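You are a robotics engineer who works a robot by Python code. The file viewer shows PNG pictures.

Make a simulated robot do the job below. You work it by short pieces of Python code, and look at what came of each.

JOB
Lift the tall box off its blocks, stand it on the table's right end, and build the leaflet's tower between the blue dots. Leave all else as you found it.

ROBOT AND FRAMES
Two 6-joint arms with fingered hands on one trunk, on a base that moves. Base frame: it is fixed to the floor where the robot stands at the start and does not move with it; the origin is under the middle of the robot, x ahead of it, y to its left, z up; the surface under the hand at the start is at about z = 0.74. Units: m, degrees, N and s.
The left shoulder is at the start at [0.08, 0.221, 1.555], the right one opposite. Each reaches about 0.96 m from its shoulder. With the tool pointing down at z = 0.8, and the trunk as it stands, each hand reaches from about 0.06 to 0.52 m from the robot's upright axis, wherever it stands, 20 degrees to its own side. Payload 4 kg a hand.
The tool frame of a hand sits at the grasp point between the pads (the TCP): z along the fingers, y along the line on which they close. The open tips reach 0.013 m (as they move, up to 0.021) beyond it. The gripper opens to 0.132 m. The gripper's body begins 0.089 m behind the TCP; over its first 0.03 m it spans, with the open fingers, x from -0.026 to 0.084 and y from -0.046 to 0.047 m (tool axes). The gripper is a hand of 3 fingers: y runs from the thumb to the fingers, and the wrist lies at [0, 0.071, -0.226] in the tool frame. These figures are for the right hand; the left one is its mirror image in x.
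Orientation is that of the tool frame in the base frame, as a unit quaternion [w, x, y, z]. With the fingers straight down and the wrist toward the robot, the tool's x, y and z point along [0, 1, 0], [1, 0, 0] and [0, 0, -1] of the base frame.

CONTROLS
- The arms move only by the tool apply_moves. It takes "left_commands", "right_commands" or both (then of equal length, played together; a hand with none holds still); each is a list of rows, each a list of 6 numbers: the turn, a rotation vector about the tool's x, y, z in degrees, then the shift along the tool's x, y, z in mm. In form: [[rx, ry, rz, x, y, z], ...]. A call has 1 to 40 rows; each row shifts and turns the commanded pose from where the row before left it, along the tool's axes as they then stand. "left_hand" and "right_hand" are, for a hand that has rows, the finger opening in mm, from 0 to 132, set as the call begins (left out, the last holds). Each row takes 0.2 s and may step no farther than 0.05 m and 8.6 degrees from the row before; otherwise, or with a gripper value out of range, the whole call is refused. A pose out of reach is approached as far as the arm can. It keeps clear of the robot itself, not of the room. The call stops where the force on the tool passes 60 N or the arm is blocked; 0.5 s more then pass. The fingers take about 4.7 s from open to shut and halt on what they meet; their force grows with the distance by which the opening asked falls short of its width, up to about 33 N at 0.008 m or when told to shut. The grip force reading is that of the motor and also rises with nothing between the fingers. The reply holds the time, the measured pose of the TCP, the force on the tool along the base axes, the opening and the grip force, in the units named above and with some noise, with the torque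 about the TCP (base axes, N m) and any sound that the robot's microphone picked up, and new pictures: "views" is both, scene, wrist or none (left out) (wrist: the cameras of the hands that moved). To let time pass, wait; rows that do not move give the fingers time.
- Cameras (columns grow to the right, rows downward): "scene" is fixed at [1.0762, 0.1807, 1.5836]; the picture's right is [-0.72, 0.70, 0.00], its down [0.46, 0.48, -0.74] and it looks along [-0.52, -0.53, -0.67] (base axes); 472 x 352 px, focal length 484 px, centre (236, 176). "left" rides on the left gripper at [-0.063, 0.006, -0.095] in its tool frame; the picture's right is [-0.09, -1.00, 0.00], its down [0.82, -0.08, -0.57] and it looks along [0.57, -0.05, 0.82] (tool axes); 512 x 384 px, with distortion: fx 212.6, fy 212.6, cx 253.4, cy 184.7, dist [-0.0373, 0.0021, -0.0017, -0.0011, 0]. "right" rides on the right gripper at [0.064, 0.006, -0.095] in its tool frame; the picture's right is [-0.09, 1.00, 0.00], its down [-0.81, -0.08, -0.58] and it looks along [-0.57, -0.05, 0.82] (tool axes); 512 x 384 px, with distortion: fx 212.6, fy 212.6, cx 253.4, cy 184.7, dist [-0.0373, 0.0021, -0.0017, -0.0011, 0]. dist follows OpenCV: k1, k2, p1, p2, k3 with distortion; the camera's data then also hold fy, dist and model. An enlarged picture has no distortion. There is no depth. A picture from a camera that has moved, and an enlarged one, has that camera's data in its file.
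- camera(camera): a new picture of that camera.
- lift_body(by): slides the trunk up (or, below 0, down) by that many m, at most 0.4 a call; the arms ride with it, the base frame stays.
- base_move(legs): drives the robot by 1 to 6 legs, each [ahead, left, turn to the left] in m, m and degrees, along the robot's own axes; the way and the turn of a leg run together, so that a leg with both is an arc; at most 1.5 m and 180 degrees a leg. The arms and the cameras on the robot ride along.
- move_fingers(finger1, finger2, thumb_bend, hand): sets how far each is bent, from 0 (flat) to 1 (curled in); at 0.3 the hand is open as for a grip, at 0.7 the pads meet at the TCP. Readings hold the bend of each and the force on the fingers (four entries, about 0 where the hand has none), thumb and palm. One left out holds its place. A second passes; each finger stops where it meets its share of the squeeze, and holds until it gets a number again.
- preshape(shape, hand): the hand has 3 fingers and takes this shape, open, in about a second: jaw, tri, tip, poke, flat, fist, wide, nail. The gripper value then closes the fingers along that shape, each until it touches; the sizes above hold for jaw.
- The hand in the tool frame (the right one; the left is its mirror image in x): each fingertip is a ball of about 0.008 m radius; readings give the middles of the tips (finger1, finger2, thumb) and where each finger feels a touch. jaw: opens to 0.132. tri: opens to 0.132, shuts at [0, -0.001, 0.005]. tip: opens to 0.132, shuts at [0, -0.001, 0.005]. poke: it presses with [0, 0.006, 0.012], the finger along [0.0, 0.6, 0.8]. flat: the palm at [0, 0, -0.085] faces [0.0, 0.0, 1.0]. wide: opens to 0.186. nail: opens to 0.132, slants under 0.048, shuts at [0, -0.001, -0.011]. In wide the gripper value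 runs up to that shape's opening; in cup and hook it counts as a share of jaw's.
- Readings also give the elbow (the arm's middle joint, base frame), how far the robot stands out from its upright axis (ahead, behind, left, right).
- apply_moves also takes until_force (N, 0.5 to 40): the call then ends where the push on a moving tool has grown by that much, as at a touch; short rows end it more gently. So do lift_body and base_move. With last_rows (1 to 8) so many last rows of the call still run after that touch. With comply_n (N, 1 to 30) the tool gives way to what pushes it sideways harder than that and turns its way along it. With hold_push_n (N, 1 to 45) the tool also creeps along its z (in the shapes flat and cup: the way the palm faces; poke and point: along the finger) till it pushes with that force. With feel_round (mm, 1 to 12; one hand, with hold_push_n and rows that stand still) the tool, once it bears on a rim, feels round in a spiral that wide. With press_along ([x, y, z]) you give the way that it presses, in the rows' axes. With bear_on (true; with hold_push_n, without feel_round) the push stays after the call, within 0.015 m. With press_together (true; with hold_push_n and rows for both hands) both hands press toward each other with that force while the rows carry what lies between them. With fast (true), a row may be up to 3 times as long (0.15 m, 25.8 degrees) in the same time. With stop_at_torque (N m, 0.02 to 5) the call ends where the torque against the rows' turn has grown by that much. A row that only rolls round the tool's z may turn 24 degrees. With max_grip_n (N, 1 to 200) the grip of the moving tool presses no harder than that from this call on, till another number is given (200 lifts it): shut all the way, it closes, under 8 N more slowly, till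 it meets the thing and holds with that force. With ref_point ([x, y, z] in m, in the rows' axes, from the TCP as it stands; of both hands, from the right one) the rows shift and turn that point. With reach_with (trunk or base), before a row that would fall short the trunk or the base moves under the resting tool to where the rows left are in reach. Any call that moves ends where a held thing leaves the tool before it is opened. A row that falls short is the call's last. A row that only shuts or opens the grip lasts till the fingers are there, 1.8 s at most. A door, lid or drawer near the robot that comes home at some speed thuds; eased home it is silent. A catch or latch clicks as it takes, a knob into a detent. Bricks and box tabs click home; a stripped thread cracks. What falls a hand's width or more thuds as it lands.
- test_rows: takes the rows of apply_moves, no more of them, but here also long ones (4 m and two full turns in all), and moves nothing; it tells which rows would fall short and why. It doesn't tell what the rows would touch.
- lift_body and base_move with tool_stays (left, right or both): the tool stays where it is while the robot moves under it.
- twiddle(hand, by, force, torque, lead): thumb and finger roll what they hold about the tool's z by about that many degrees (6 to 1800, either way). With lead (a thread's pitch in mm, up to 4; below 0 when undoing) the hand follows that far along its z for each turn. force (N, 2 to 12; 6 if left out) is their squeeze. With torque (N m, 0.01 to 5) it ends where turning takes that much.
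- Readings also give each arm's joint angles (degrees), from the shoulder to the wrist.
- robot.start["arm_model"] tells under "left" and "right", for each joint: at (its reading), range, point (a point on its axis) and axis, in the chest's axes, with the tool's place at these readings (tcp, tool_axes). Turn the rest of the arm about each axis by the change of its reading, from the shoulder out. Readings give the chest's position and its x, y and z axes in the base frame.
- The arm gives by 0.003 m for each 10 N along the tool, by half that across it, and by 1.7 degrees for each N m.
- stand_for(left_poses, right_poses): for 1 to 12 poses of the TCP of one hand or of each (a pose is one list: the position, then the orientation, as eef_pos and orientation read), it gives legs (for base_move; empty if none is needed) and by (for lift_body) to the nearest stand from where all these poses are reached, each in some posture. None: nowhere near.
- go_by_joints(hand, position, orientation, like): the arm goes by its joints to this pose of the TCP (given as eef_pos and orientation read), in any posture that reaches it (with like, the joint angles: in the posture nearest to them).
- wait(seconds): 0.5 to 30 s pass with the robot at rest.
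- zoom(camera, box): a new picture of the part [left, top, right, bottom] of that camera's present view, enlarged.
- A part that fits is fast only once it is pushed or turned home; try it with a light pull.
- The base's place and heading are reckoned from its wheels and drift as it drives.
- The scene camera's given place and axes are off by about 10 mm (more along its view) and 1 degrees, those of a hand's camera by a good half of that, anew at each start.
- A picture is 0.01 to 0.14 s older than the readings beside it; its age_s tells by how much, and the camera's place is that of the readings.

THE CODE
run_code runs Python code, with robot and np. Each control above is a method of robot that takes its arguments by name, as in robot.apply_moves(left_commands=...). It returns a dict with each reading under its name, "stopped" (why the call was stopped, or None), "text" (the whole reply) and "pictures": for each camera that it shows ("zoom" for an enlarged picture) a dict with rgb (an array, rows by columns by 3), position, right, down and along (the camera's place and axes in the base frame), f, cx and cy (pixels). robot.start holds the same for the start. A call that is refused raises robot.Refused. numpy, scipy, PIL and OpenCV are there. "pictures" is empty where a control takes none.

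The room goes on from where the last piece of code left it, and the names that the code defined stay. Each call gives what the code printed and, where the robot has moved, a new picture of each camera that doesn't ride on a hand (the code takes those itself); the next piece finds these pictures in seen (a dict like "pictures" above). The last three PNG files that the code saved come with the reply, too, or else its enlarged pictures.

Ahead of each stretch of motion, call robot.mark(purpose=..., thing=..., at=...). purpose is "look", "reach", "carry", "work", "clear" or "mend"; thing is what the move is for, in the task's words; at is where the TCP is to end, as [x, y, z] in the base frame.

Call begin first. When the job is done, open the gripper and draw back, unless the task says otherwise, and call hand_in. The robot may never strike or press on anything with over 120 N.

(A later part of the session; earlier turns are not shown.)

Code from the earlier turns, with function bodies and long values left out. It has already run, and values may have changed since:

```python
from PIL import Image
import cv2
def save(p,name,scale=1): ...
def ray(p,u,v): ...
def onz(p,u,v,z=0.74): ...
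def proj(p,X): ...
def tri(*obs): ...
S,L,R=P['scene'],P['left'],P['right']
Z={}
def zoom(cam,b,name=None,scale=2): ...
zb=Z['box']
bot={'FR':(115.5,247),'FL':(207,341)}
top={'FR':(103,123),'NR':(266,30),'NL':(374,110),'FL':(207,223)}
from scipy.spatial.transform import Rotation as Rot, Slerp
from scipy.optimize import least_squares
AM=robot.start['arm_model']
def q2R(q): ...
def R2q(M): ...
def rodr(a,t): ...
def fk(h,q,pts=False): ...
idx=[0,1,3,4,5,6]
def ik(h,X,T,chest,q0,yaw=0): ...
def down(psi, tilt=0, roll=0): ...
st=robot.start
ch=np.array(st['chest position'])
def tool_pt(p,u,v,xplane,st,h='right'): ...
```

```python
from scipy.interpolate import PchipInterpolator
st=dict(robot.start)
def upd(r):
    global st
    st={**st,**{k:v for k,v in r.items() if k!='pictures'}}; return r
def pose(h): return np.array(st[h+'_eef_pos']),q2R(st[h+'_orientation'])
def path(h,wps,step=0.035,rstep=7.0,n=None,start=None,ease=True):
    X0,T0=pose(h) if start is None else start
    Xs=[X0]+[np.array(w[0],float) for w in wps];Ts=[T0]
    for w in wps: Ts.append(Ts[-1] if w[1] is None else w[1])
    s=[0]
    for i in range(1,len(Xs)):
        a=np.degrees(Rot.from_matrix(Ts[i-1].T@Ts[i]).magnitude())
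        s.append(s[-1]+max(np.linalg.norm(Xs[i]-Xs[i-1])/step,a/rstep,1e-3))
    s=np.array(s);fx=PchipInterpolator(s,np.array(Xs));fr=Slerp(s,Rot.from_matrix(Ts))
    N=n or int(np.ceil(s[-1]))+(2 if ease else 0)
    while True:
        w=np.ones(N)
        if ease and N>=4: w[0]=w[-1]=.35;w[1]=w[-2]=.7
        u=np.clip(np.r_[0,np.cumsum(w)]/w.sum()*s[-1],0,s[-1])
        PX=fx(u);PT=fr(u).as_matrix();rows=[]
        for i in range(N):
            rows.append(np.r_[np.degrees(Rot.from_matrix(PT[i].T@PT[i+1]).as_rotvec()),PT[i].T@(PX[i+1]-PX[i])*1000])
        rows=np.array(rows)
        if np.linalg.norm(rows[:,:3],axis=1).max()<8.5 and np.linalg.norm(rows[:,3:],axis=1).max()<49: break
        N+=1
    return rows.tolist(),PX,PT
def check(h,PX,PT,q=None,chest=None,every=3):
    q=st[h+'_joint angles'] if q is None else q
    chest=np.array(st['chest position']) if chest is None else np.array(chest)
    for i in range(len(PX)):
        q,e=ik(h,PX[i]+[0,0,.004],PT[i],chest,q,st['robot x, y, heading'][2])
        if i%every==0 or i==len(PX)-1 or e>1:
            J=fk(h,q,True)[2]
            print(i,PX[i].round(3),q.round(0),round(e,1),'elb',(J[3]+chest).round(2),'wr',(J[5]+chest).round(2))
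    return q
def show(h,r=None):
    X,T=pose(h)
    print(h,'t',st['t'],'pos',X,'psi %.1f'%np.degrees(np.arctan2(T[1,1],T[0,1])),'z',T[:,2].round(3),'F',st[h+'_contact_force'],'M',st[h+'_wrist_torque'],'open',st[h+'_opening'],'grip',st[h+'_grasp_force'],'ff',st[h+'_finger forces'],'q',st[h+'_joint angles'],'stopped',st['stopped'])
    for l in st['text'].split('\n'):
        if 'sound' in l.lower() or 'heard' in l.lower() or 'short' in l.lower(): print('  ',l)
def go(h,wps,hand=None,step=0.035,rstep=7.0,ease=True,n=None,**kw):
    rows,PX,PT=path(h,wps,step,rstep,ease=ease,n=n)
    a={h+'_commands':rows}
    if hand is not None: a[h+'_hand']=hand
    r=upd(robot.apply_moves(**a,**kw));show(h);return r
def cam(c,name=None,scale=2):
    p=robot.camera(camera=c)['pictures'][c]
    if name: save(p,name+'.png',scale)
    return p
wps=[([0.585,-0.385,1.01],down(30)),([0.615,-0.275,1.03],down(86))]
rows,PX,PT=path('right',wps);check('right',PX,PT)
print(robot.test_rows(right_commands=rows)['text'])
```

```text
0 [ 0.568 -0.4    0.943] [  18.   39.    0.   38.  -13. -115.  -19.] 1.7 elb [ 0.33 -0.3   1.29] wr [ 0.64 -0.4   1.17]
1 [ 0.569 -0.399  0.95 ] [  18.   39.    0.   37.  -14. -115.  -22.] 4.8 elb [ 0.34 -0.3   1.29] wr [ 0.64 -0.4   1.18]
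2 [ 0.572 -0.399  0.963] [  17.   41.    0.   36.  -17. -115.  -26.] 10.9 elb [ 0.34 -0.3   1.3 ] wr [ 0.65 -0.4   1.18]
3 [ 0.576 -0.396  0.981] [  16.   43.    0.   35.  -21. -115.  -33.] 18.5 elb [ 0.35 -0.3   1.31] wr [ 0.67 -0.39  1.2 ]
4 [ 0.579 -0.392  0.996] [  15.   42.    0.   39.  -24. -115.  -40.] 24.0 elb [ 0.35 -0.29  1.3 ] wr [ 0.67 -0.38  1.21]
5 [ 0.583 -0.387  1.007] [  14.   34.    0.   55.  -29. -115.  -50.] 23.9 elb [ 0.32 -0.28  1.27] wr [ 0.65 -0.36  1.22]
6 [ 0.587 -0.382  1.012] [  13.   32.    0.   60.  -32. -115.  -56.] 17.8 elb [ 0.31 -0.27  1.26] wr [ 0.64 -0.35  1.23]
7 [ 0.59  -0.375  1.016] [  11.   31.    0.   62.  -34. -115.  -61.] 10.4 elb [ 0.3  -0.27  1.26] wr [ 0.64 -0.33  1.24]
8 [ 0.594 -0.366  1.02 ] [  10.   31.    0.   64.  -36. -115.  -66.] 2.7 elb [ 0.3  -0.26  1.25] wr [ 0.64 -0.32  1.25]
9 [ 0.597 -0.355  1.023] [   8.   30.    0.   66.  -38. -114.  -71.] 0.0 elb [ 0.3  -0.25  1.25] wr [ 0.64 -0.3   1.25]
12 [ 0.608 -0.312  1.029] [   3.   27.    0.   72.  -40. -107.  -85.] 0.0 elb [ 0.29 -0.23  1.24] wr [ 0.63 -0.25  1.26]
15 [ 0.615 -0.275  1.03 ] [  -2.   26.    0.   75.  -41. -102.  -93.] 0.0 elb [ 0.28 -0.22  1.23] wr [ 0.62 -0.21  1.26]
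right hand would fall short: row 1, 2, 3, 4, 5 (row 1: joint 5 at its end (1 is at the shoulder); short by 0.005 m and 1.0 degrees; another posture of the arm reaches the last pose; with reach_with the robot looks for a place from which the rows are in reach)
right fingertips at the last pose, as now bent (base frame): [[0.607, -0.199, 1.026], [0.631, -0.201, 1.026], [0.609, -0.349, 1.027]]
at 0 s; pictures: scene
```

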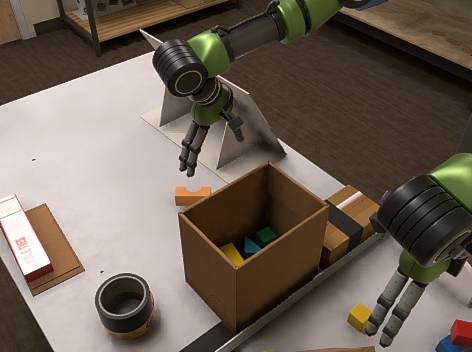

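```python
def lean(T,deg,head=0):
    a=np.array([np.sin(np.radians(head)),-np.cos(np.radians(head)),0]); return rodr(a,np.radians(deg))@T
wps=[([0.59,-0.39,1.005],lean(down(25),12)),([0.615,-0.275,1.03],down(86))]
rows,PX,PT=path('right',wps);check('right',PX,PT)
t=robot.test_rows(right_commands=rows)['text'];print(t)
if 'would fall short' not in t:
    robot.mark(purpose='reach',thing='tall box',at=wps[-1][0])
    go('right',wps,hand=80)
    R1=cam('right','a')
```

```text
0 [ 0.568 -0.4    0.943] [  18.   39.    0.   38.  -13. -115.  -19.] 1.7 elb [ 0.33 -0.3   1.29] wr [ 0.64 -0.4   1.17]
1 [ 0.57  -0.399  0.95 ] [  18.   38.    0.   39.  -14. -115.  -22.] 5.3 elb [ 0.33 -0.3   1.29] wr [ 0.64 -0.4   1.18]
2 [ 0.575 -0.399  0.963] [  17.   36.    0.   45.  -16. -115.  -26.] 11.7 elb [ 0.32 -0.3   1.28] wr [ 0.64 -0.39  1.19]
3 [ 0.58  -0.397  0.982] [  17.   31.    0.   58.  -20. -115.  -34.] 15.5 elb [ 0.29 -0.28  1.25] wr [ 0.62 -0.38  1.21]
4 [ 0.586 -0.394  0.996] [  16.   27.    0.   67.  -22. -115.  -40.] 12.2 elb [ 0.28 -0.28  1.24] wr [ 0.61 -0.37  1.23]
5 [ 0.59  -0.39   1.005] [  15.   26.    0.   72.  -24. -115.  -45.] 3.7 elb [ 0.27 -0.27  1.23] wr [ 0.6  -0.36  1.24]
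6 [ 0.594 -0.385  1.01 ] [  14.   26.    0.   71.  -27. -115.  -52.] 0.0 elb [ 0.28 -0.27  1.24] wr [ 0.61 -0.35  1.25]
9 [ 0.604 -0.357  1.022] [   9.   27.    0.   72.  -34. -111.  -69.] 0.0 elb [ 0.28 -0.25  1.24] wr [ 0.62 -0.31  1.26]
12 [ 0.612 -0.313  1.029] [   3.   26.    0.   74.  -39. -106.  -84.] 0.0 elb [ 0.28 -0.23  1.24] wr [ 0.62 -0.25  1.26]
15 [ 0.615 -0.275  1.03 ] [  -2.   26.    0.   75.  -41. -102.  -93.] 0.0 elb [ 0.28 -0.22  1.23] wr [ 0.62 -0.21  1.26]
right hand would fall short: row 1, 2, 3, 4 (row 1: joint 5 at its end (1 is at the shoulder); short by 0.006 m and 2.0 degrees; another posture of the arm reaches the last pose; with reach_with the robot looks for a place from which the rows are in reach)
right fingertips at the last pose, as now bent (base frame): [[0.607, -0.199, 1.026], [0.631, -0.201, 1.026], [0.609, -0.349, 1.027]]
at 0 s; pictures: scene
```

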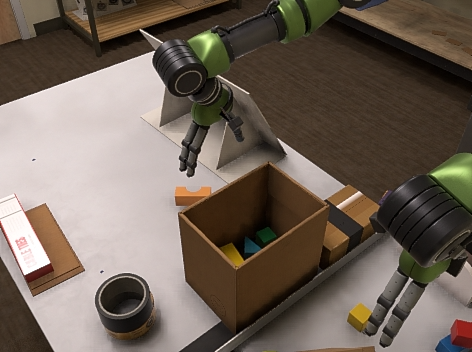

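```python
for wps in ([([0.60,-0.40,0.97],lean(down(18),14)),([0.61,-0.375,1.015],lean(down(45),10)),([0.615,-0.275,1.03],down(86))],
            [([0.62,-0.405,0.97],lean(down(18),18)),([0.62,-0.38,1.015],lean(down(48),12)),([0.615,-0.275,1.03],down(86))]):
    rows,PX,PT=path('right',wps);check('right',PX,PT)
    t=robot.test_rows(right_commands=rows)['text'];print(t)
    if 'would fall short' not in t:
        robot.mark(purpose='reach',thing='tall box',at=wps[-1][0])
        go('right',wps,hand=80)
        R1=cam('right','a');break
```

```text
0 [ 0.568 -0.4    0.943] [  18.   39.    0.   38.  -13. -115.  -19.] 1.7 elb [ 0.33 -0.3   1.29] wr [ 0.64 -0.4   1.17]
1 [ 0.572 -0.4    0.945] [  18.   37.    0.   41.  -13. -115.  -21.] 1.2 elb [ 0.33 -0.3   1.28] wr [ 0.64 -0.4   1.18]
3 [ 0.591 -0.4    0.958] [  17.   32.    0.   53.  -17. -113.  -29.] 0.0 elb [ 0.3  -0.29  1.26] wr [ 0.63 -0.39  1.19]
6 [ 0.605 -0.395  0.988] [  15.   28.    0.   65.  -25. -110.  -46.] 0.0 elb [ 0.28 -0.28  1.24] wr [ 0.62 -0.36  1.23]
9 [ 0.61  -0.372  1.017] [  11.   27.    0.   71.  -33. -109.  -64.] 0.0 elb [ 0.28 -0.26  1.24] wr [ 0.62 -0.32  1.25]
12 [ 0.614 -0.333  1.026] [   5.   26.    0.   73.  -38. -106.  -79.] 0.0 elb [ 0.28 -0.24  1.24] wr [ 0.62 -0.27  1.26]
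15 [ 0.615 -0.282  1.03 ] [  -1.   26.    0.   75.  -41. -102.  -91.] 0.0 elb [ 0.28 -0.22  1.23] wr [ 0.62 -0.21  1.26]
16 [ 0.615 -0.275  1.03 ] [  -2.   26.    0.   75.  -41. -102.  -93.] 0.0 elb [ 0.28 -0.22  1.23] wr [ 0.62 -0.21  1.26]
every row is in reach
right fingertips at the last pose, as now bent (base frame): [[0.607, -0.199, 1.025], [0.631, -0.201, 1.025], [0.609, -0.349, 1.027]]
right t 4.0 pos [ 0.6149 -0.2733  1.0282] psi 86.0 z [ 0.004 -0.006 -1.   ] F [-0.8, 0.9, 0.6] M [0.01, -0.03, 0.0] open 0.0812 grip 0.0 ff [0.1, 0.0, 0.1, 0.0, 0.0, 0.0] q [-2.1, 24.8, 0.0, 75.9, -41.0, -101.8, -92.1] stopped None
at 4 s; pictures: scene, a.png
```

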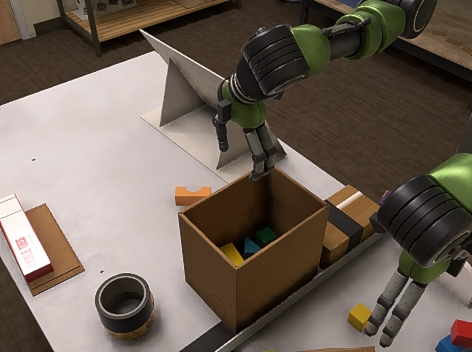

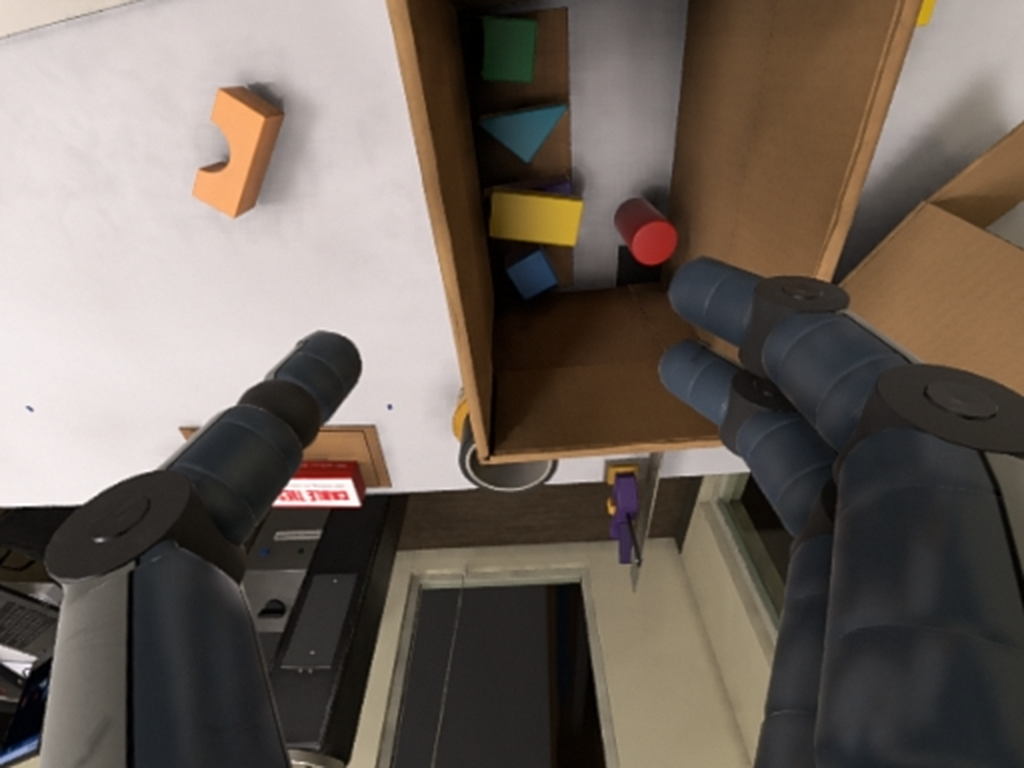

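```python
Z['i0']=zoom('right',[200,0,400,160],'a')
Z['i1']=zoom('right',[215,0,315,70],'b')
Z['i2']=zoom('right',[230,80,340,160],'c')
def bright(z,name,g=0.55,scale=2):
    a=(255*(np.asarray(z['rgb'])/255.)**g).astype(np.uint8);save({'rgb':a},name+'.png',scale)
bright(Z['i0'],'a',.7);bright(Z['i1'],'b');bright(Z['i2'],'c')
```

```text
at 4 s; pictures: a.png, b.png, c.png
```

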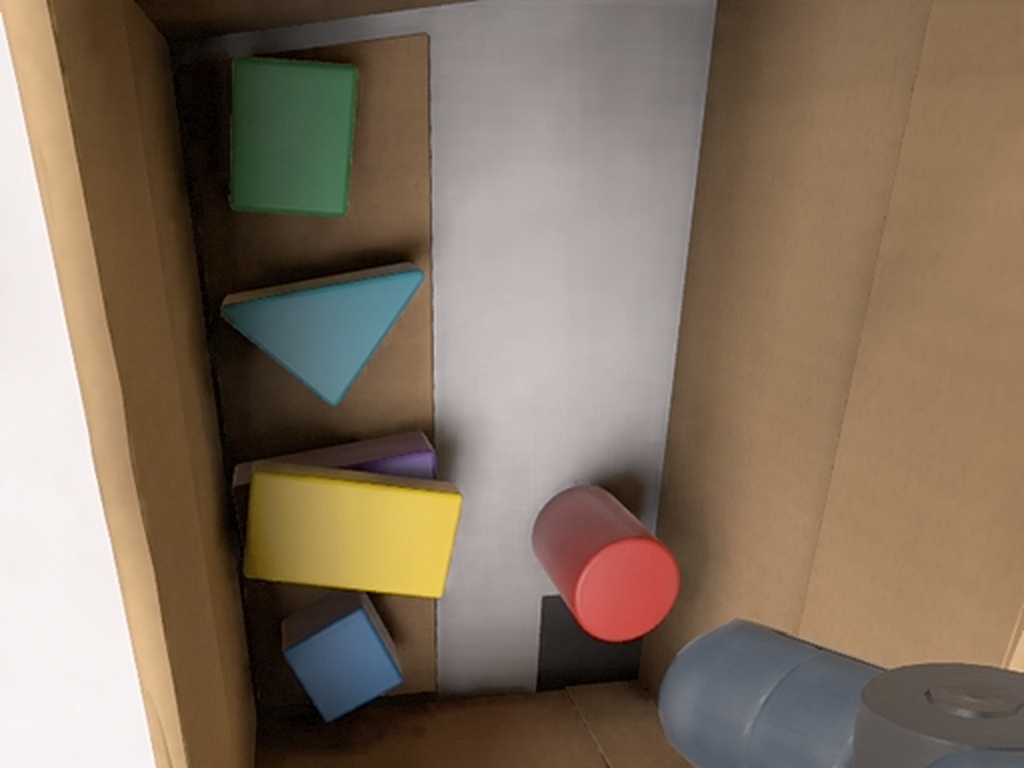

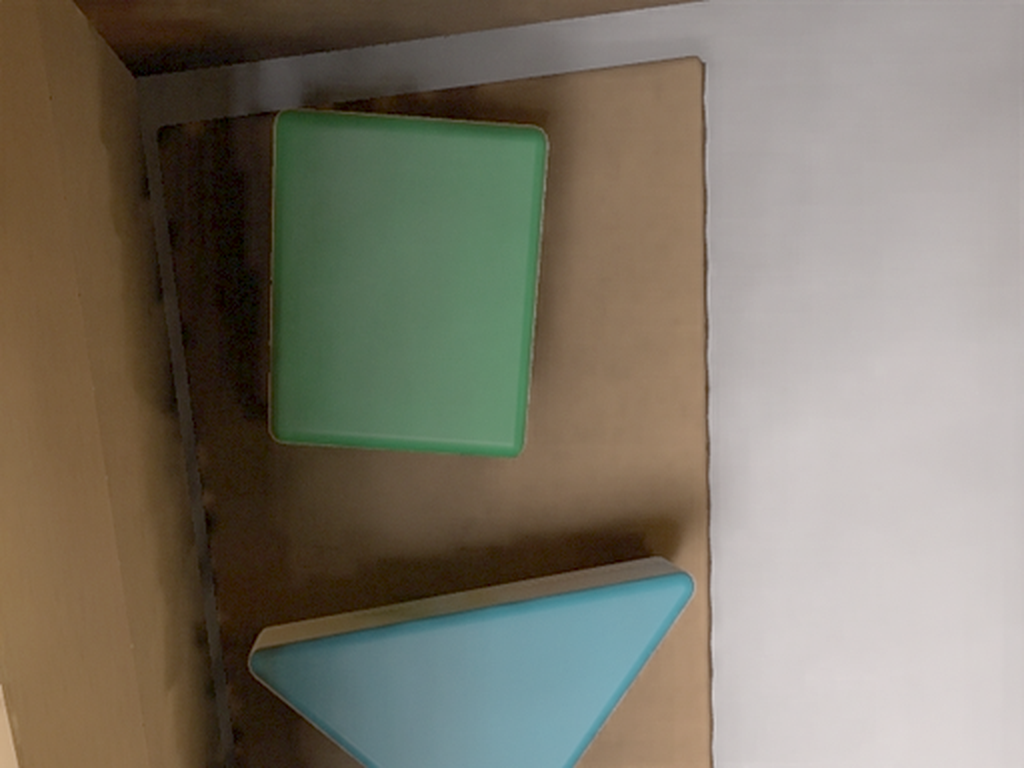

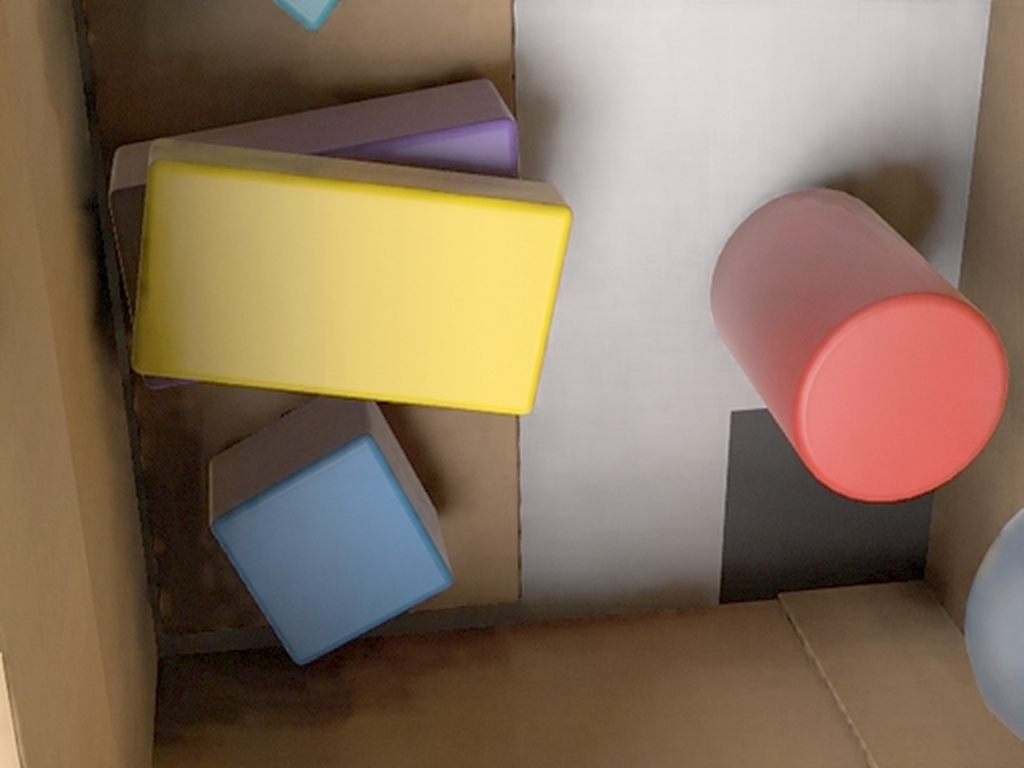

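```python
FR=onz(Z['i2'],79,328.5);NR=onz(Z['i1'],67.5,38.5);FL=onz(Z['i2'],462.5,290);LW=onz(Z['i0'],358.5,0)
print(FR,NR,FL,LW, np.degrees(np.arctan2(*(FR-NR)[[1,0]])))
Z['rim']=zoom('right',[180,0,300,240],'a')
Z['rimc']=zoom('right',[215,190,295,250],'b')
print(Z['rim']['rgb'].shape)
print('cyl base',onz(Z['i2'],403,140),'cyl top',onz(Z['i2'],451,198,0.80))
for h in (0.935,0.945,0.955):
    print(h,onz(R1,194,0,h),onz(R1,203,0,h),onz(R1,238,231,h),onz(R1,244,228,h),onz(R1,450,0,h),onz(R1,461,0,h))
print(tri((R1,238,231),(zb,103,123)))
print('dotB',tri((R1,195,203.3),(R,458,114)),'dotC',tri((R1,15,204),(R,354,287)))
```

```text
[ 0.7338 -0.3049  0.74  ] [ 0.5098 -0.2914  0.74  ] [ 0.7423 -0.1423  0.74  ] [ 0.5268 -0.1292  0.74  ] -3.4545067591886487
(384, 512, 3)
cyl base [ 0.6756 -0.1677  0.74  ] cyl top [ 0.6783 -0.1662  0.8   ]
0.935 [ 0.5245 -0.2989  0.935 ] [ 0.5255 -0.2927  0.935 ] [ 0.7546 -0.3154  0.935 ] [ 0.7503 -0.3067  0.935 ] [ 0.5505 -0.1212  0.935 ] [ 0.5515 -0.1132  0.935 ]
0.945 [ 0.5259 -0.2969  0.945 ] [ 0.5269 -0.2911  0.945 ] [ 0.7439 -0.3126  0.945 ] [ 0.7399 -0.3043  0.945 ] [ 0.5506 -0.1286  0.945 ] [ 0.5515 -0.121   0.945 ]
0.955 [ 0.5274 -0.2949  0.955 ] [ 0.5284 -0.2895  0.955 ] [ 0.7333 -0.3098  0.955 ] [ 0.7295 -0.3019  0.955 ] [ 0.5507 -0.136   0.955 ] [ 0.5515 -0.1288  0.955 ]
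(array([ 0.7337, -0.3135,  0.9583]), array([0.0049, 0.0049]))
dotB (array([ 0.8248, -0.4346,  0.7757]), array([0., 0.])) dotC (array([ 0.787 , -0.9008,  0.7415]), array([0.003, 0.003]))
at 4 s; pictures: a.png, b.png
```

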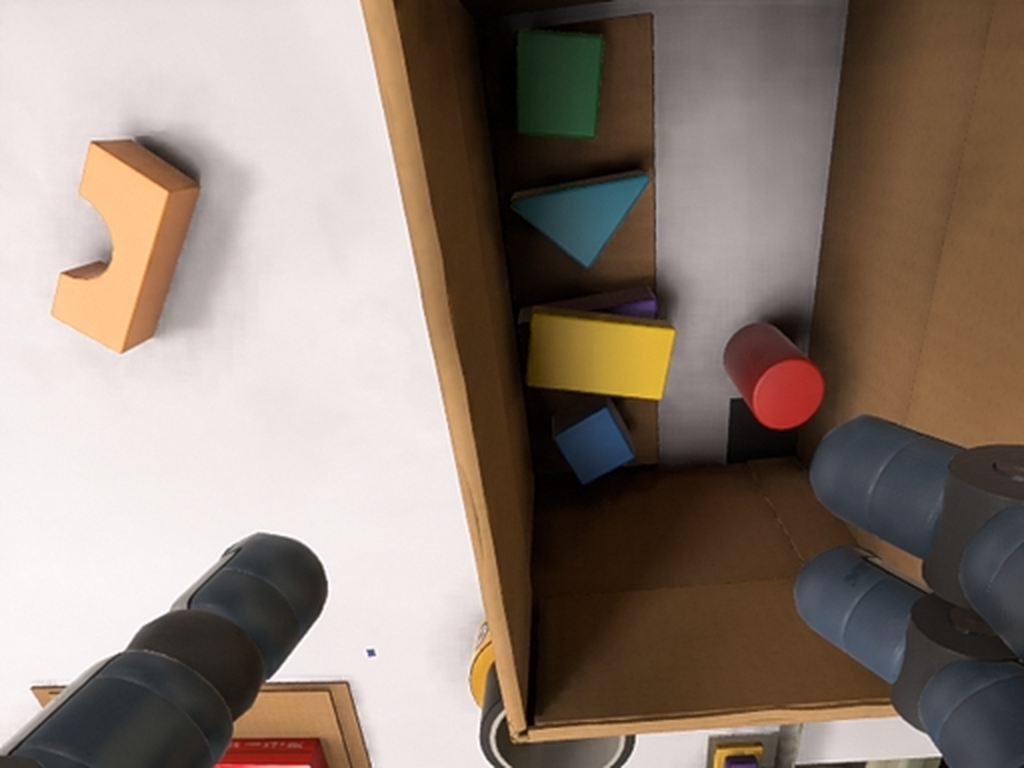

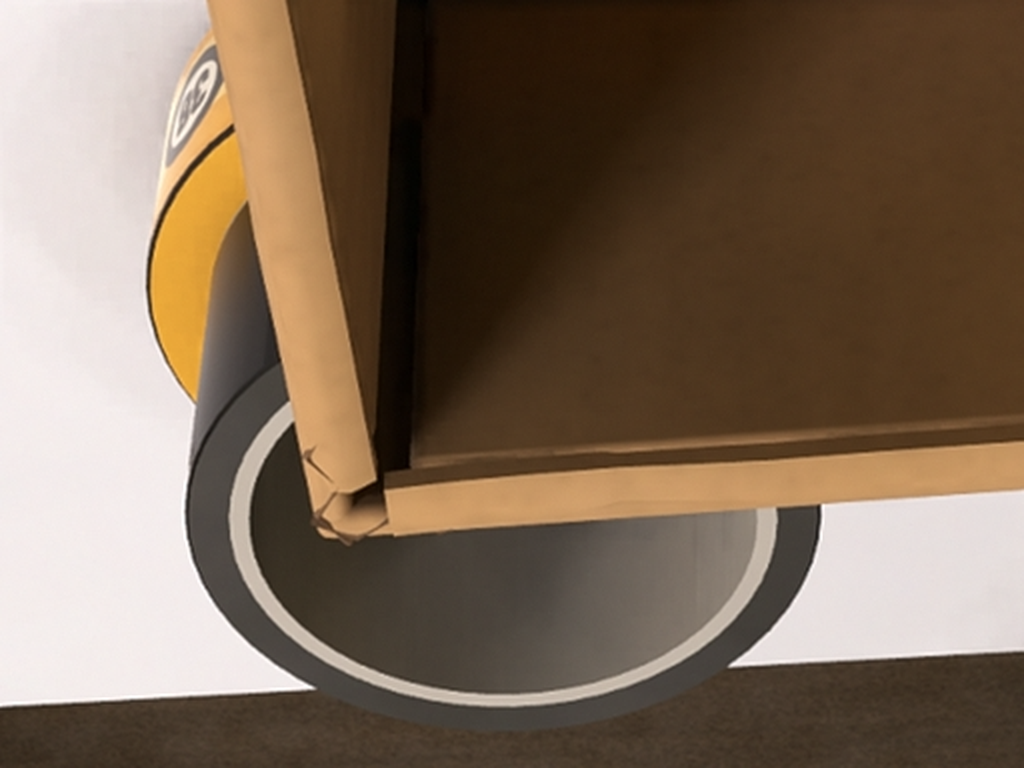

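```python
from PIL import ImageDraw
def sphere_outline(p,C,r,n=40):
    o=np.array(p['position']);d=C-o;D=np.linalg.norm(d);d/=D
    a=np.cross(d,[1,0,0.3]);a/=np.linalg.norm(a);b=np.cross(d,a)
    rr=r*np.sqrt(1-(r/D)**2);c=C-d*r*r/D
    return np.array([proj(p,c+rr*(a*np.cos(t)+b*np.sin(t))) for t in np.linspace(0,2*np.pi,n)])
def overlay(p,lines,name,scale=2,g=1.0):
    a=(255*(np.asarray(p['rgb'])/255.)**g).astype(np.uint8)
    im=Image.fromarray(a);im=im.resize((im.width*scale,im.height*scale),Image.LANCZOS);d=ImageDraw.Draw(im)
    for l in lines: d.line([tuple(x*scale) for x in np.array(l)],fill=(0,255,0),width=1)
    im.save(name+'.png')
def tips(h,s=None):
    s=s or st
    return np.array(s[h+'_eef_pos'])+np.array(s[h+'_fingertips'])@q2R(s[h+'_orientation']).T
r=robot.zoom(camera='right',box=[130,100,390,240]);print(r.keys())
zt=r['pictures']['zoom'];st1=dict(st)
print({k:v for k,v in zt.items() if k!='rgb'});print({k:v for k,v in R1.items() if k!='rgb'})
overlay(zt,[sphere_outline(zt,c,.008) for c in tips('right')],'a')
Z['arch1']=zoom('right',[75,35,165,115],'b')
Z['archS']=zoom('scene',[155,165,234,224],'c')
print(st['right_fingertips'])
X,T=pose('right');print(T.T@(R1['position']-X),T.T@R1['right'],T.T@R1['down'],T.T@R1['along'])
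X0,T0=np.array(robot.start['right_eef_pos']),q2R(robot.start['right_orientation']);print(T0.T@(R['position']-X0),T0.T@R['right'],T0.T@R['down'],T0.T@R['along'])
```

```text
dict_keys(['stopped', 'text', '1.93 times; it has an f, cx and cy of its own', 'pictures'])
{'position': array([ 0.5522, -0.2615,  1.125 ]), 'right': array([ 0.1617,  0.9868, -0.0026]), 'down': array([ 0.8053, -0.1304,  0.5782]), 'along': array([ 0.5702, -0.0956, -0.8159]), 'f': 410.9, 'cx': 241.9, 'cy': 220.5, 'age_s': 0.045}
{'position': array([ 0.5522, -0.2615,  1.125 ]), 'right': array([ 0.1617,  0.9868, -0.0026]), 'down': array([ 0.8053, -0.1304,  0.5782]), 'along': array([ 0.5702, -0.0956, -0.8159]), 'f': 212.6, 'cx': 253.4, 'cy': 184.7, 'fy': 212.6, 'dist': array([-0.0373,  0.0021, -0.0017, -0.0011,  0.    ]), 'model': 'radial', 'age_s': 0.045}
[[0.012, 0.0471, 0.0054], [-0.0119, 0.0459, 0.006], [0.0, -0.0488, 0.0054]]
[ 0.063   0.0068 -0.0971] [-0.0922  0.9957 -0.0028] [-0.8149 -0.0771 -0.5743] [-0.5721 -0.0507  0.8186]
[ 0.0642  0.0056 -0.0959] [-0.0933  0.9957  0.0003] [-0.815  -0.0762 -0.5745] [-0.572  -0.0538  0.8185]
at 4 s; pictures: a.png, b.png, c.png
```

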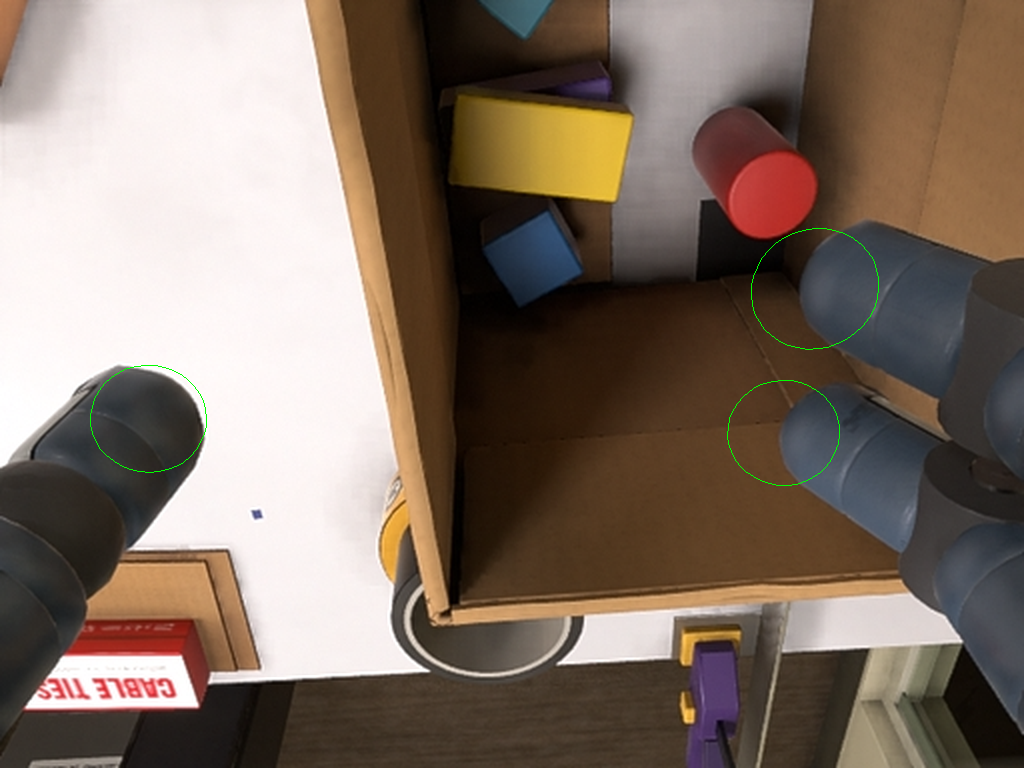

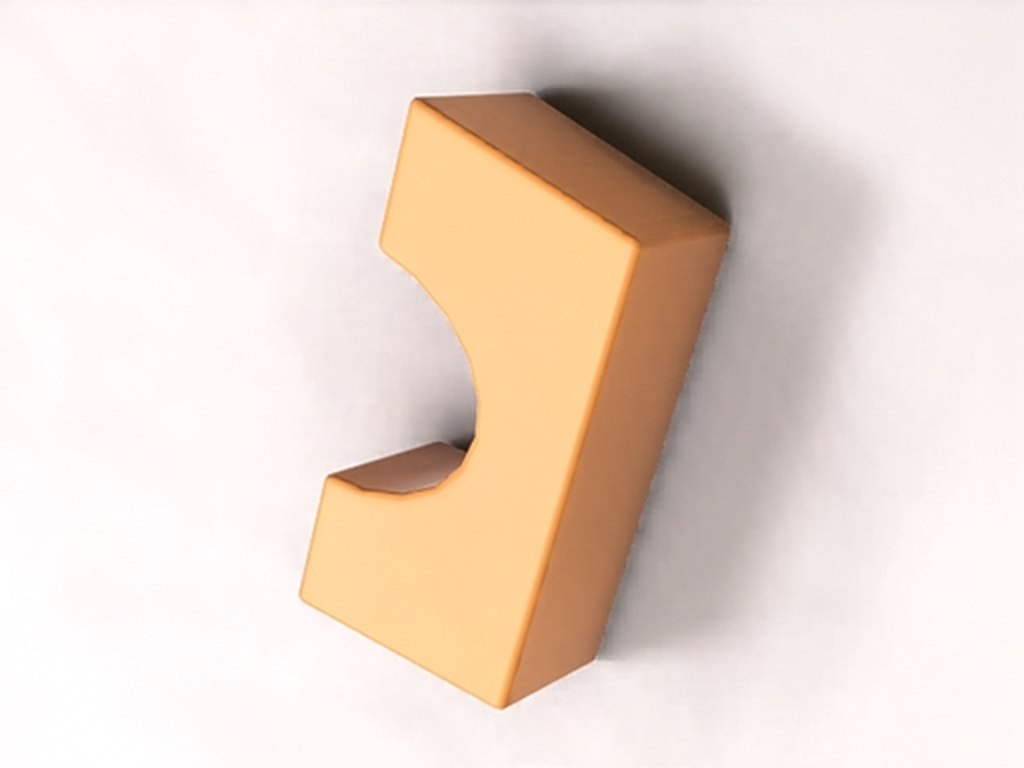

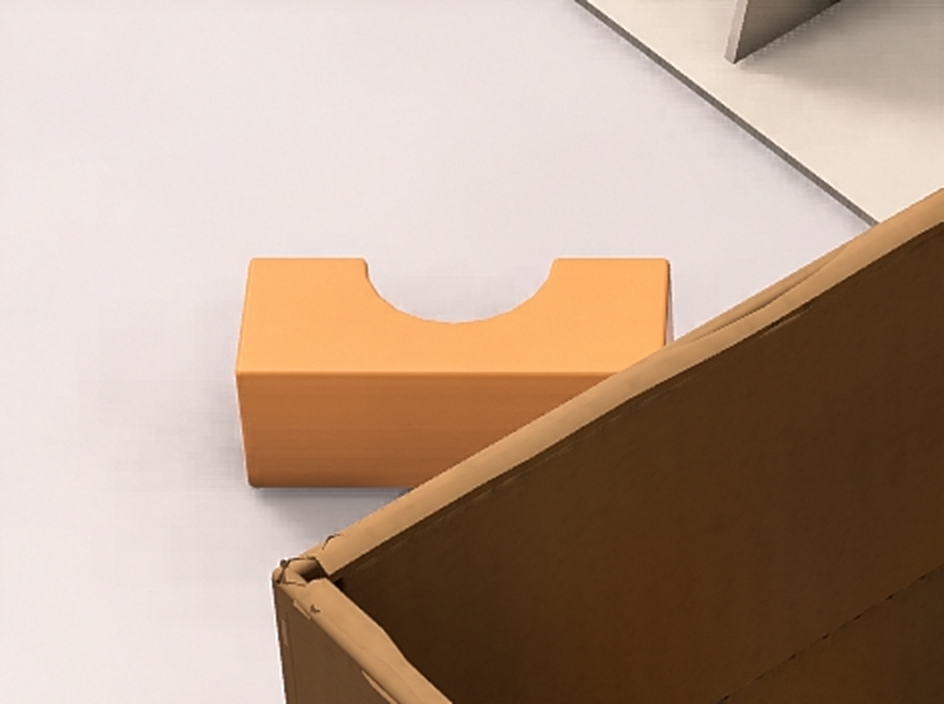

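```python
def crop(p,box,s=8,g=1.0):
    # returns an enlarged undistorted virtual picture with its own intrinsics (continuous pixel coordinates)
    l,t,r_,b=box;W,H=int((r_-l)*s),int((b-t)*s)
    q={k:p[k] for k in ('position','right','down','along')}
    q['f']=p['f']*s;q['cx']=(p['cx']-l)*s;q['cy']=(p['cy']-t)*s
    U,V=np.meshgrid(np.arange(W)+.5,np.arange(H)+.5)
    x=(U-q['cx'])/q['f'];y=(V-q['cy'])/q['f']
    if p.get('dist') is not None:
        k1,k2,p1,p2,_=p['dist'];r2=x*x+y*y;k=1+k1*r2+k2*r2*r2
        x,y=x*k+2*p1*x*y+p2*(r2+2*x*x),y*k+p1*(r2+2*y*y)+2*p2*x*y
    a=cv2.remap(np.asarray(p['rgb']),(x*p['f']+p['cx']-.5).astype(np.float32),(y*p['f']+p['cy']-.5).astype(np.float32),cv2.INTER_CUBIC)
    q['rgb']=(255*(a/255.)**g).astype(np.uint8);return q
c1=crop(R,[215,110,343,206],8);save(c1,'a.png')
c2=crop(R,[360,100,488,196],8,.7);overlay(c2,[sphere_outline(c2,c,.008) for c in tips('right',robot.start)],'b',1)
c3=crop(R,[70,115,198,211],8,.7);overlay(c3,[sphere_outline(c3,c,.008) for c in tips('right',robot.start)],'c',1)
```

```text
at 4 s; pictures: a.png, b.png, c.png
```

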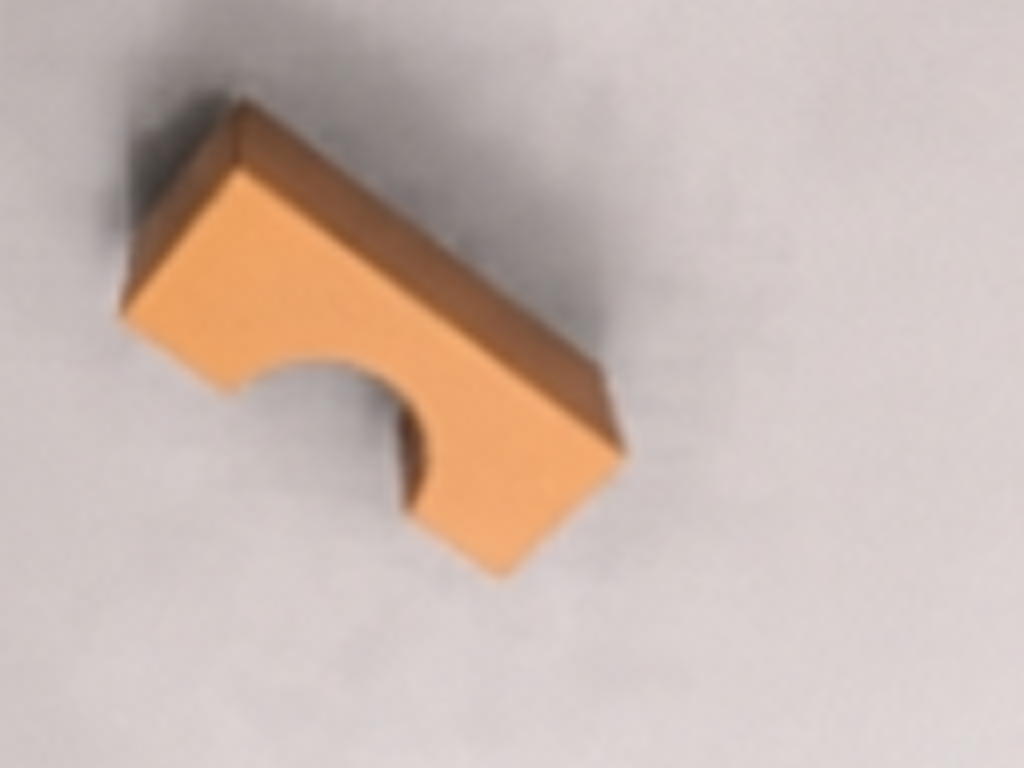

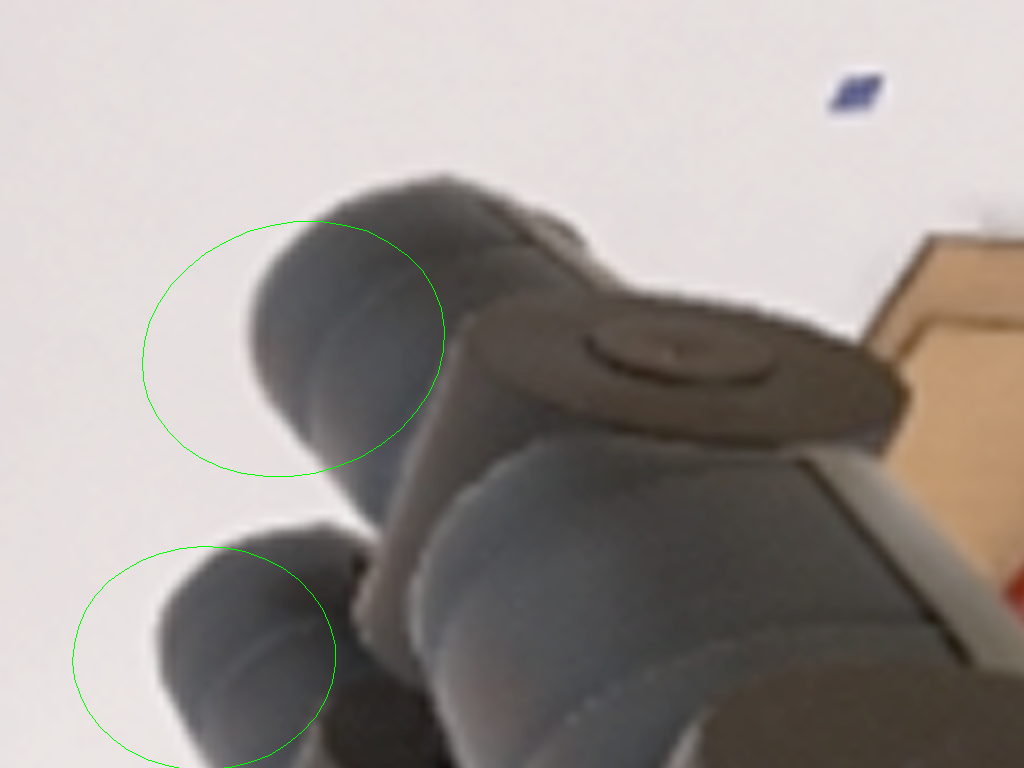

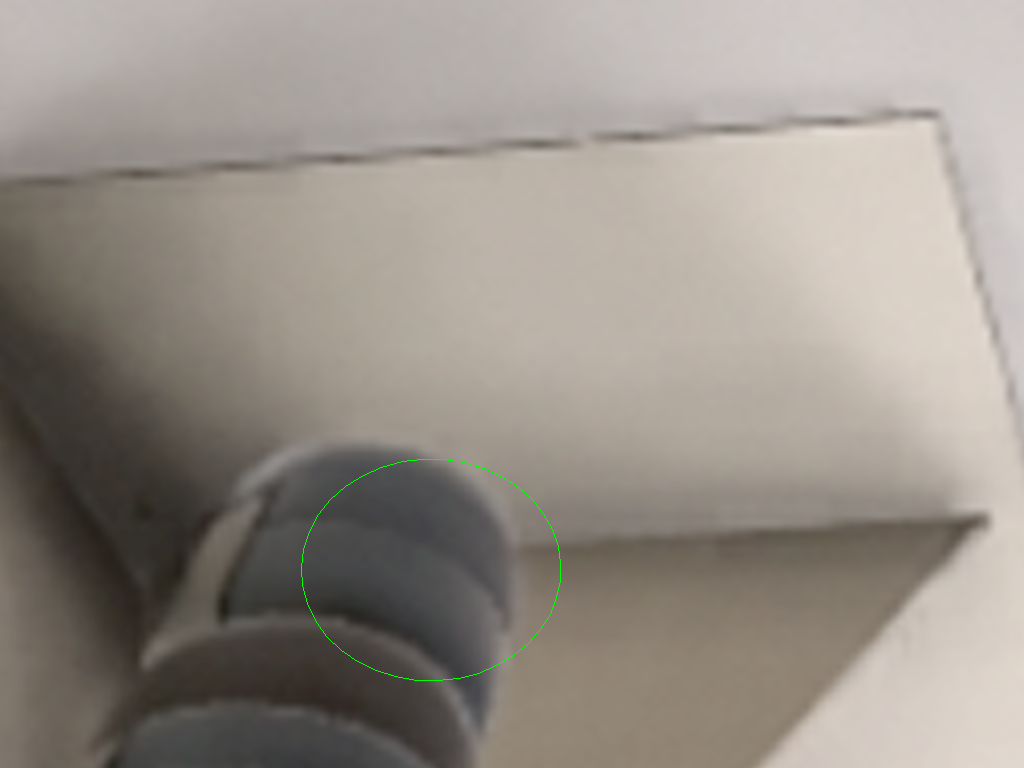

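```python
CAL={'right':np.zeros(6),'scene':np.zeros(6),'left':np.zeros(6)}
def corr(p,c,cal=None):
    d=(cal or CAL)[c];M=np.c_[p['right'],p['down'],p['along']]
    q=dict(p);q['position']=np.array(p['position'])+M@d[:3]
    M2=M@Rot.from_rotvec(d[3:]).as_matrix();q['right'],q['down'],q['along']=M2.T;return q
OBS={} # name -> list of (cam,pic,u,v,sigma rad)
def ob(n,c,p,u,v,k=1,s=.002): OBS.setdefault(n,[]).append((c,p,u/k,v/k,s))
for n,a,b,c in (('a1',(240,166),(639,245),None),('a2',(119,317),(414,98),(669,259)),('a3',(228,397),(378,247),(554,259)),('a4',(405,514),(327,476),(366,258)),('a5',(504,583),(298,598),(251,258)),('a6',(628,456),(503,711),(236,374)),('t_b1',(243,93),(730,229),None),('t_b6',(598,360),(597,658),(249,487))):
    ob(n,'right',c1,*a);ob(n,'right',Z['arch1'],*b,2)
    if c: ob(n,'scene',Z['archS'],*c,2,.001)
ob('t_B','right',Z['r2'],770,468,2);ob('t_B','right',zt,257,514,2);ob('t_B','scene',S,102,271.7,1,.001)
ob('t_C','right',R,354,287);ob('t_C','right',R1,15,204.2);ob('t_C','scene',Z['rightend'],66,273,1,.001)
ob('boxFR','right',zt,430,620,2,.004);ob('boxFR','scene',Z['archS'],274,572,2,.002)
ob('card','right',zt,229,549,2);ob('card','right',Z['r2'],805,532,2);ob('card','scene',S,84,270,1,.002)
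ob('stand','right',R,228.5,287,1,.003);ob('stand','scene',Z['rightend'],274,189,1,.002)
TAN=[]
for p,s_,k,pts in ((zt,st1,2,[[(801,290),(812,255),(808,320)],[(780,440),(792,408),(786,465)],[(203,425),(185,385),(150,367)]]),(c2,robot.start,1,[[(250,335),(275,262),(270,405)],[(158,635),(185,575),(172,705)],[]]),(c3,robot.start,1,[[],[],[(515,570),(490,500),(430,455)]])):
    for C,l in zip(tips('right',s_),pts):
        for u,v in l: TAN.append(('right',p,u/k,v/k,C))
def BA(wt=1/.0015,verbose=True,ztab=None):
    names=list(OBS);cams=['right','scene','left']
    X0=[tri(*[(p,u,v) for c,p,u,v,s in OBS[n]])[0] for n in names]
    def loc(p,u,v):
        o,d=ray(p,u,v);M=np.c_[p['right'],p['down'],p['along']];return o,M,np.linalg.solve(M,d)
    O=[(i,cams.index(c),*loc(p,u,v),s) for i,n in enumerate(names) for c,p,u,v,s in OBS[n]]
    TT=[(cams.index(c),*loc(p,u,v),C) for c,p,u,v,C in TAN]
    def f(x,det=False):
        cal=x[:18].reshape(3,6);zt_,rad=x[18:20];X=x[20:].reshape(-1,3);r=[];D=[]
        Rs=[Rot.from_rotvec(c[3:]).as_matrix() for c in cal]
        for i,ci,o,M,dl,s in O:
            v=X[i]-(o+M@cal[ci,:3]);e=np.cross(v/np.linalg.norm(v),M@Rs[ci]@dl);r+=list(e/s);D.append((names[i],cams[ci][0],round(float(np.linalg.norm(e)*np.linalg.norm(v)*1000),1)))
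        for ci,o,M,dl,C in TT:
            e=np.linalg.norm(np.cross(C-(o+M@cal[ci,:3]),M@Rs[ci]@dl))-rad;r.append(e*wt);D.append(round(float(e*1000),1))
        for i,n in enumerate(names):
            if n.startswith('t_'): r.append((X[i,2]-zt_)/.0005)
        r+=list((cal/np.array([[.005]*3+[.009]*3,[.01,.01,.02]+[.017]*3,[.005]*3+[.009]*3])).ravel())+[(rad-.008)/.0007,(zt_-.74)/.01 if ztab is None else (zt_-ztab)/.0005]
        return D if det else np.array(r)
    s=least_squares(f,np.r_[np.zeros(18),.74,.008,np.ravel(X0)],x_scale=.01)
    x=s.x;sd=np.sqrt(np.diag(np.linalg.inv(s.jac.T@s.jac)))
    cal={c:x[6*i:6*i+6] for i,c in enumerate(cams)}
    if verbose: print(cal,'table',x[18],'rad',x[19],'sd',sd[:6],sd[18],'cost',s.cost);print(f(x,True))
    return cal,x[18],dict(zip(names,x[20:].reshape(-1,3)))
BA(wt=0)
cal,ZT,PTS=BA();CAL.update(cal);print(PTS)
cr=lambda p:corr(p,'right');cs=lambda p:corr(p,'scene');cl=lambda p:corr(p,'left')
FR=onz(cr(Z['i2']),79,328.5,ZT);NR=onz(cr(Z['i1']),67.5,38.5,ZT);FL=onz(cr(Z['i2']),462.5,290,ZT);print(FR,NR,FL)
h=PTS['boxFR'][2]
print([onz(cr(Z['rim']),u/2,v/2,h) for u,v in ((360,0),(392,0),(507,722),(524,720))])
```

```text
{'right': array([-0.0007,  0.0011,  0.0037, -0.0029, -0.0003,  0.004 ]), 'scene': array([ 0.0049,  0.0015, -0.0087, -0.0074,  0.0028, -0.0079]), 'left': array([-0.,  0., -0., -0.,  0., -0.])} table 0.749069449086544 rad 0.008 sd [0.0014 0.0028 0.0036 0.0035 0.005  0.0061] 0.005853306930144069 cost 4.173843882689346
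[('a1', 'r', 0.1), ('a1', 'r', 0.2), ('a2', 'r', 0.1), ('a2', 'r', 0.2), ('a2', 's', 0.1), ('a3', 'r', 0.2), ('a3', 'r', 0.3), ('a3', 's', 0.0), ('a4', 'r', 0.1), ('a4', 'r', 0.0), ('a4', 's', 0.3), ('a5', 'r', 0.4), ('a5', 'r', 0.5), ('a5', 's', 0.5), ('a6', 'r', 0.1), ('a6', 'r', 0.1), ('a6', 's', 0.1), ('t_b1', 'r', 0.3), ('t_b1', 'r', 0.6), ('t_b6', 'r', 0.6), ('t_b6', 'r', 0.3), ('t_b6', 's', 1.2), ('t_B', 'r', 0.3), ('t_B', 'r', 0.2), ('t_B', 's', 0.6), ('t_C', 'r', 0.1), ('t_C', 'r', 0.4), ('t_C', 's', 0.3), ('boxFR', 'r', 0.1), ('boxFR', 's', 0.2), ('card', 'r', 0.6), ('card', 'r', 0.1), ('card', 's', 1.9), ('stand', 'r', 0.3), ('stand', 's', 0.7), -4.0, -4.8, -1.4, -4.5, -5.9, -1.4, 0.3, -1.3, -1.7, -3.4, -3.3, -1.6, -3.0, -2.7, -1.4, -1.7, -2.0, -1.0]
{'right': array([-0.0025, -0.0003,  0.0064, -0.001 ,  0.0005,  0.0082]), 'scene': array([ 0.0013, -0.0003,  0.0055, -0.0093,  0.0072, -0.007 ]), 'left': array([-0.,  0.,  0., -0.,  0., -0.])} table 0.7506145008656385 rad 0.007201694535280478 sd [0.0008 0.0008 0.0013 0.0029 0.0043 0.0042] 0.00411919734589586 cost 11.164117803630822
[('a1', 'r', 0.1), ('a1', 'r', 0.1), ('a2', 'r', 0.1), ('a2', 'r', 0.1), ('a2', 's', 0.2), ('a3', 'r', 0.2), ('a3', 'r', 0.3), ('a3', 's', 0.1), ('a4', 'r', 0.1), ('a4', 'r', 0.2), ('a4', 's', 0.2), ('a5', 'r', 0.3), ('a5', 'r', 0.3), ('a5', 's', 0.4), ('a6', 'r', 0.1), ('a6', 'r', 0.3), ('a6', 's', 0.1), ('t_b1', 'r', 0.3), ('t_b1', 'r', 0.7), ('t_b6', 'r', 0.6), ('t_b6', 'r', 0.4), ('t_b6', 's', 1.1), ('t_B', 'r', 0.4), ('t_B', 'r', 0.2), ('t_B', 's', 0.6), ('t_C', 'r', 0.3), ('t_C', 'r', 0.3), ('t_C', 's', 0.1), ('boxFR', 'r', 0.0), ('boxFR', 's', 0.1), ('card', 'r', 0.8), ('card', 'r', 0.3), ('card', 's', 1.9), ('stand', 'r', 0.5), ('stand', 's', 1.4), -1.1, -1.5, -0.1, -2.2, -2.6, -0.9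, 0.1, 0.0, 0.6, 0.2, 0.3, 0.4, 0.8, 1.0, 0.8, -1.1, 0.1, 1.6]
{'a1': array([ 0.5522, -0.4321,  0.7842]), 'a2': array([ 0.5297, -0.4551,  0.7839]), 'a3': array([ 0.5454, -0.4719,  0.7827]), 'a4': array([ 0.5731, -0.4972,  0.7838]), 'a5': array([ 0.5895, -0.5135,  0.7834]), 'a6': array([ 0.6118, -0.4902,  0.7825]), 't_b1': array([ 0.5519, -0.4323,  0.7506]), 't_b6': array([ 0.6113, -0.4889,  0.7506]), 't_B': array([ 0.8428, -0.4478,  0.7506]), 't_C': array([ 0.7749, -0.8783,  0.7506]), 'boxFR': array([ 0.7325, -0.3103,  0.9534]), 'card': array([ 0.8673, -0.4744,  0.7505]), 'stand': array([ 0.4574, -0.8482,  0.7467])}
[ 0.7298 -0.3055  0.7506] [ 0.5151 -0.2911  0.7506] [ 0.7392 -0.1493  0.7506]
[array([ 0.5309, -0.2969,  0.9534]), array([ 0.5319, -0.291 ,  0.9534]), array([ 0.724 , -0.3099,  0.9534]), array([ 0.724 , -0.3038,  0.9534])]
at 4 s; pictures: none, as the robot has not moved
```

```python
G=np.array([0.622,-0.300,0.907])
robot.mark(purpose='reach',thing='tall box',at=G.tolist())
go('right',[([0.622,-0.300,0.98],down(86.2)),(G,down(86.2))],hand=30,step=0.02)
R2=cr(cam('right','a'))
print(onz(R2,253,100,0.953))
ln=[np.array([proj(R2,[x,y0+(x-.622)*np.tan(np.radians(-3.8)),.953]) for x in np.linspace(.56,.73,10)]) for y0 in (-.3031,-.2971)]
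overlay(R2,ln+[sphere_outline(R2,c,.008) for c in tips('right')],'a')
```

```text
right t 7.0 pos [ 0.6205 -0.2987  0.9095] psi 85.9 z [-0.004  0.004 -1.   ] F [-0.3, 0.7, 0.5] M [-0.02, -0.02, -0.02] open 0.0299 grip 0.1 ff [0.1, 0.0, 0.0, 0.1, 0.0, 0.0] q [0.9, 29.2, 0.0, 48.7, -40.1, -82.9, -79.9] stopped None
[ 0.5721 -0.2925  0.953 ]
at 7 s; pictures: scene, a.png
```

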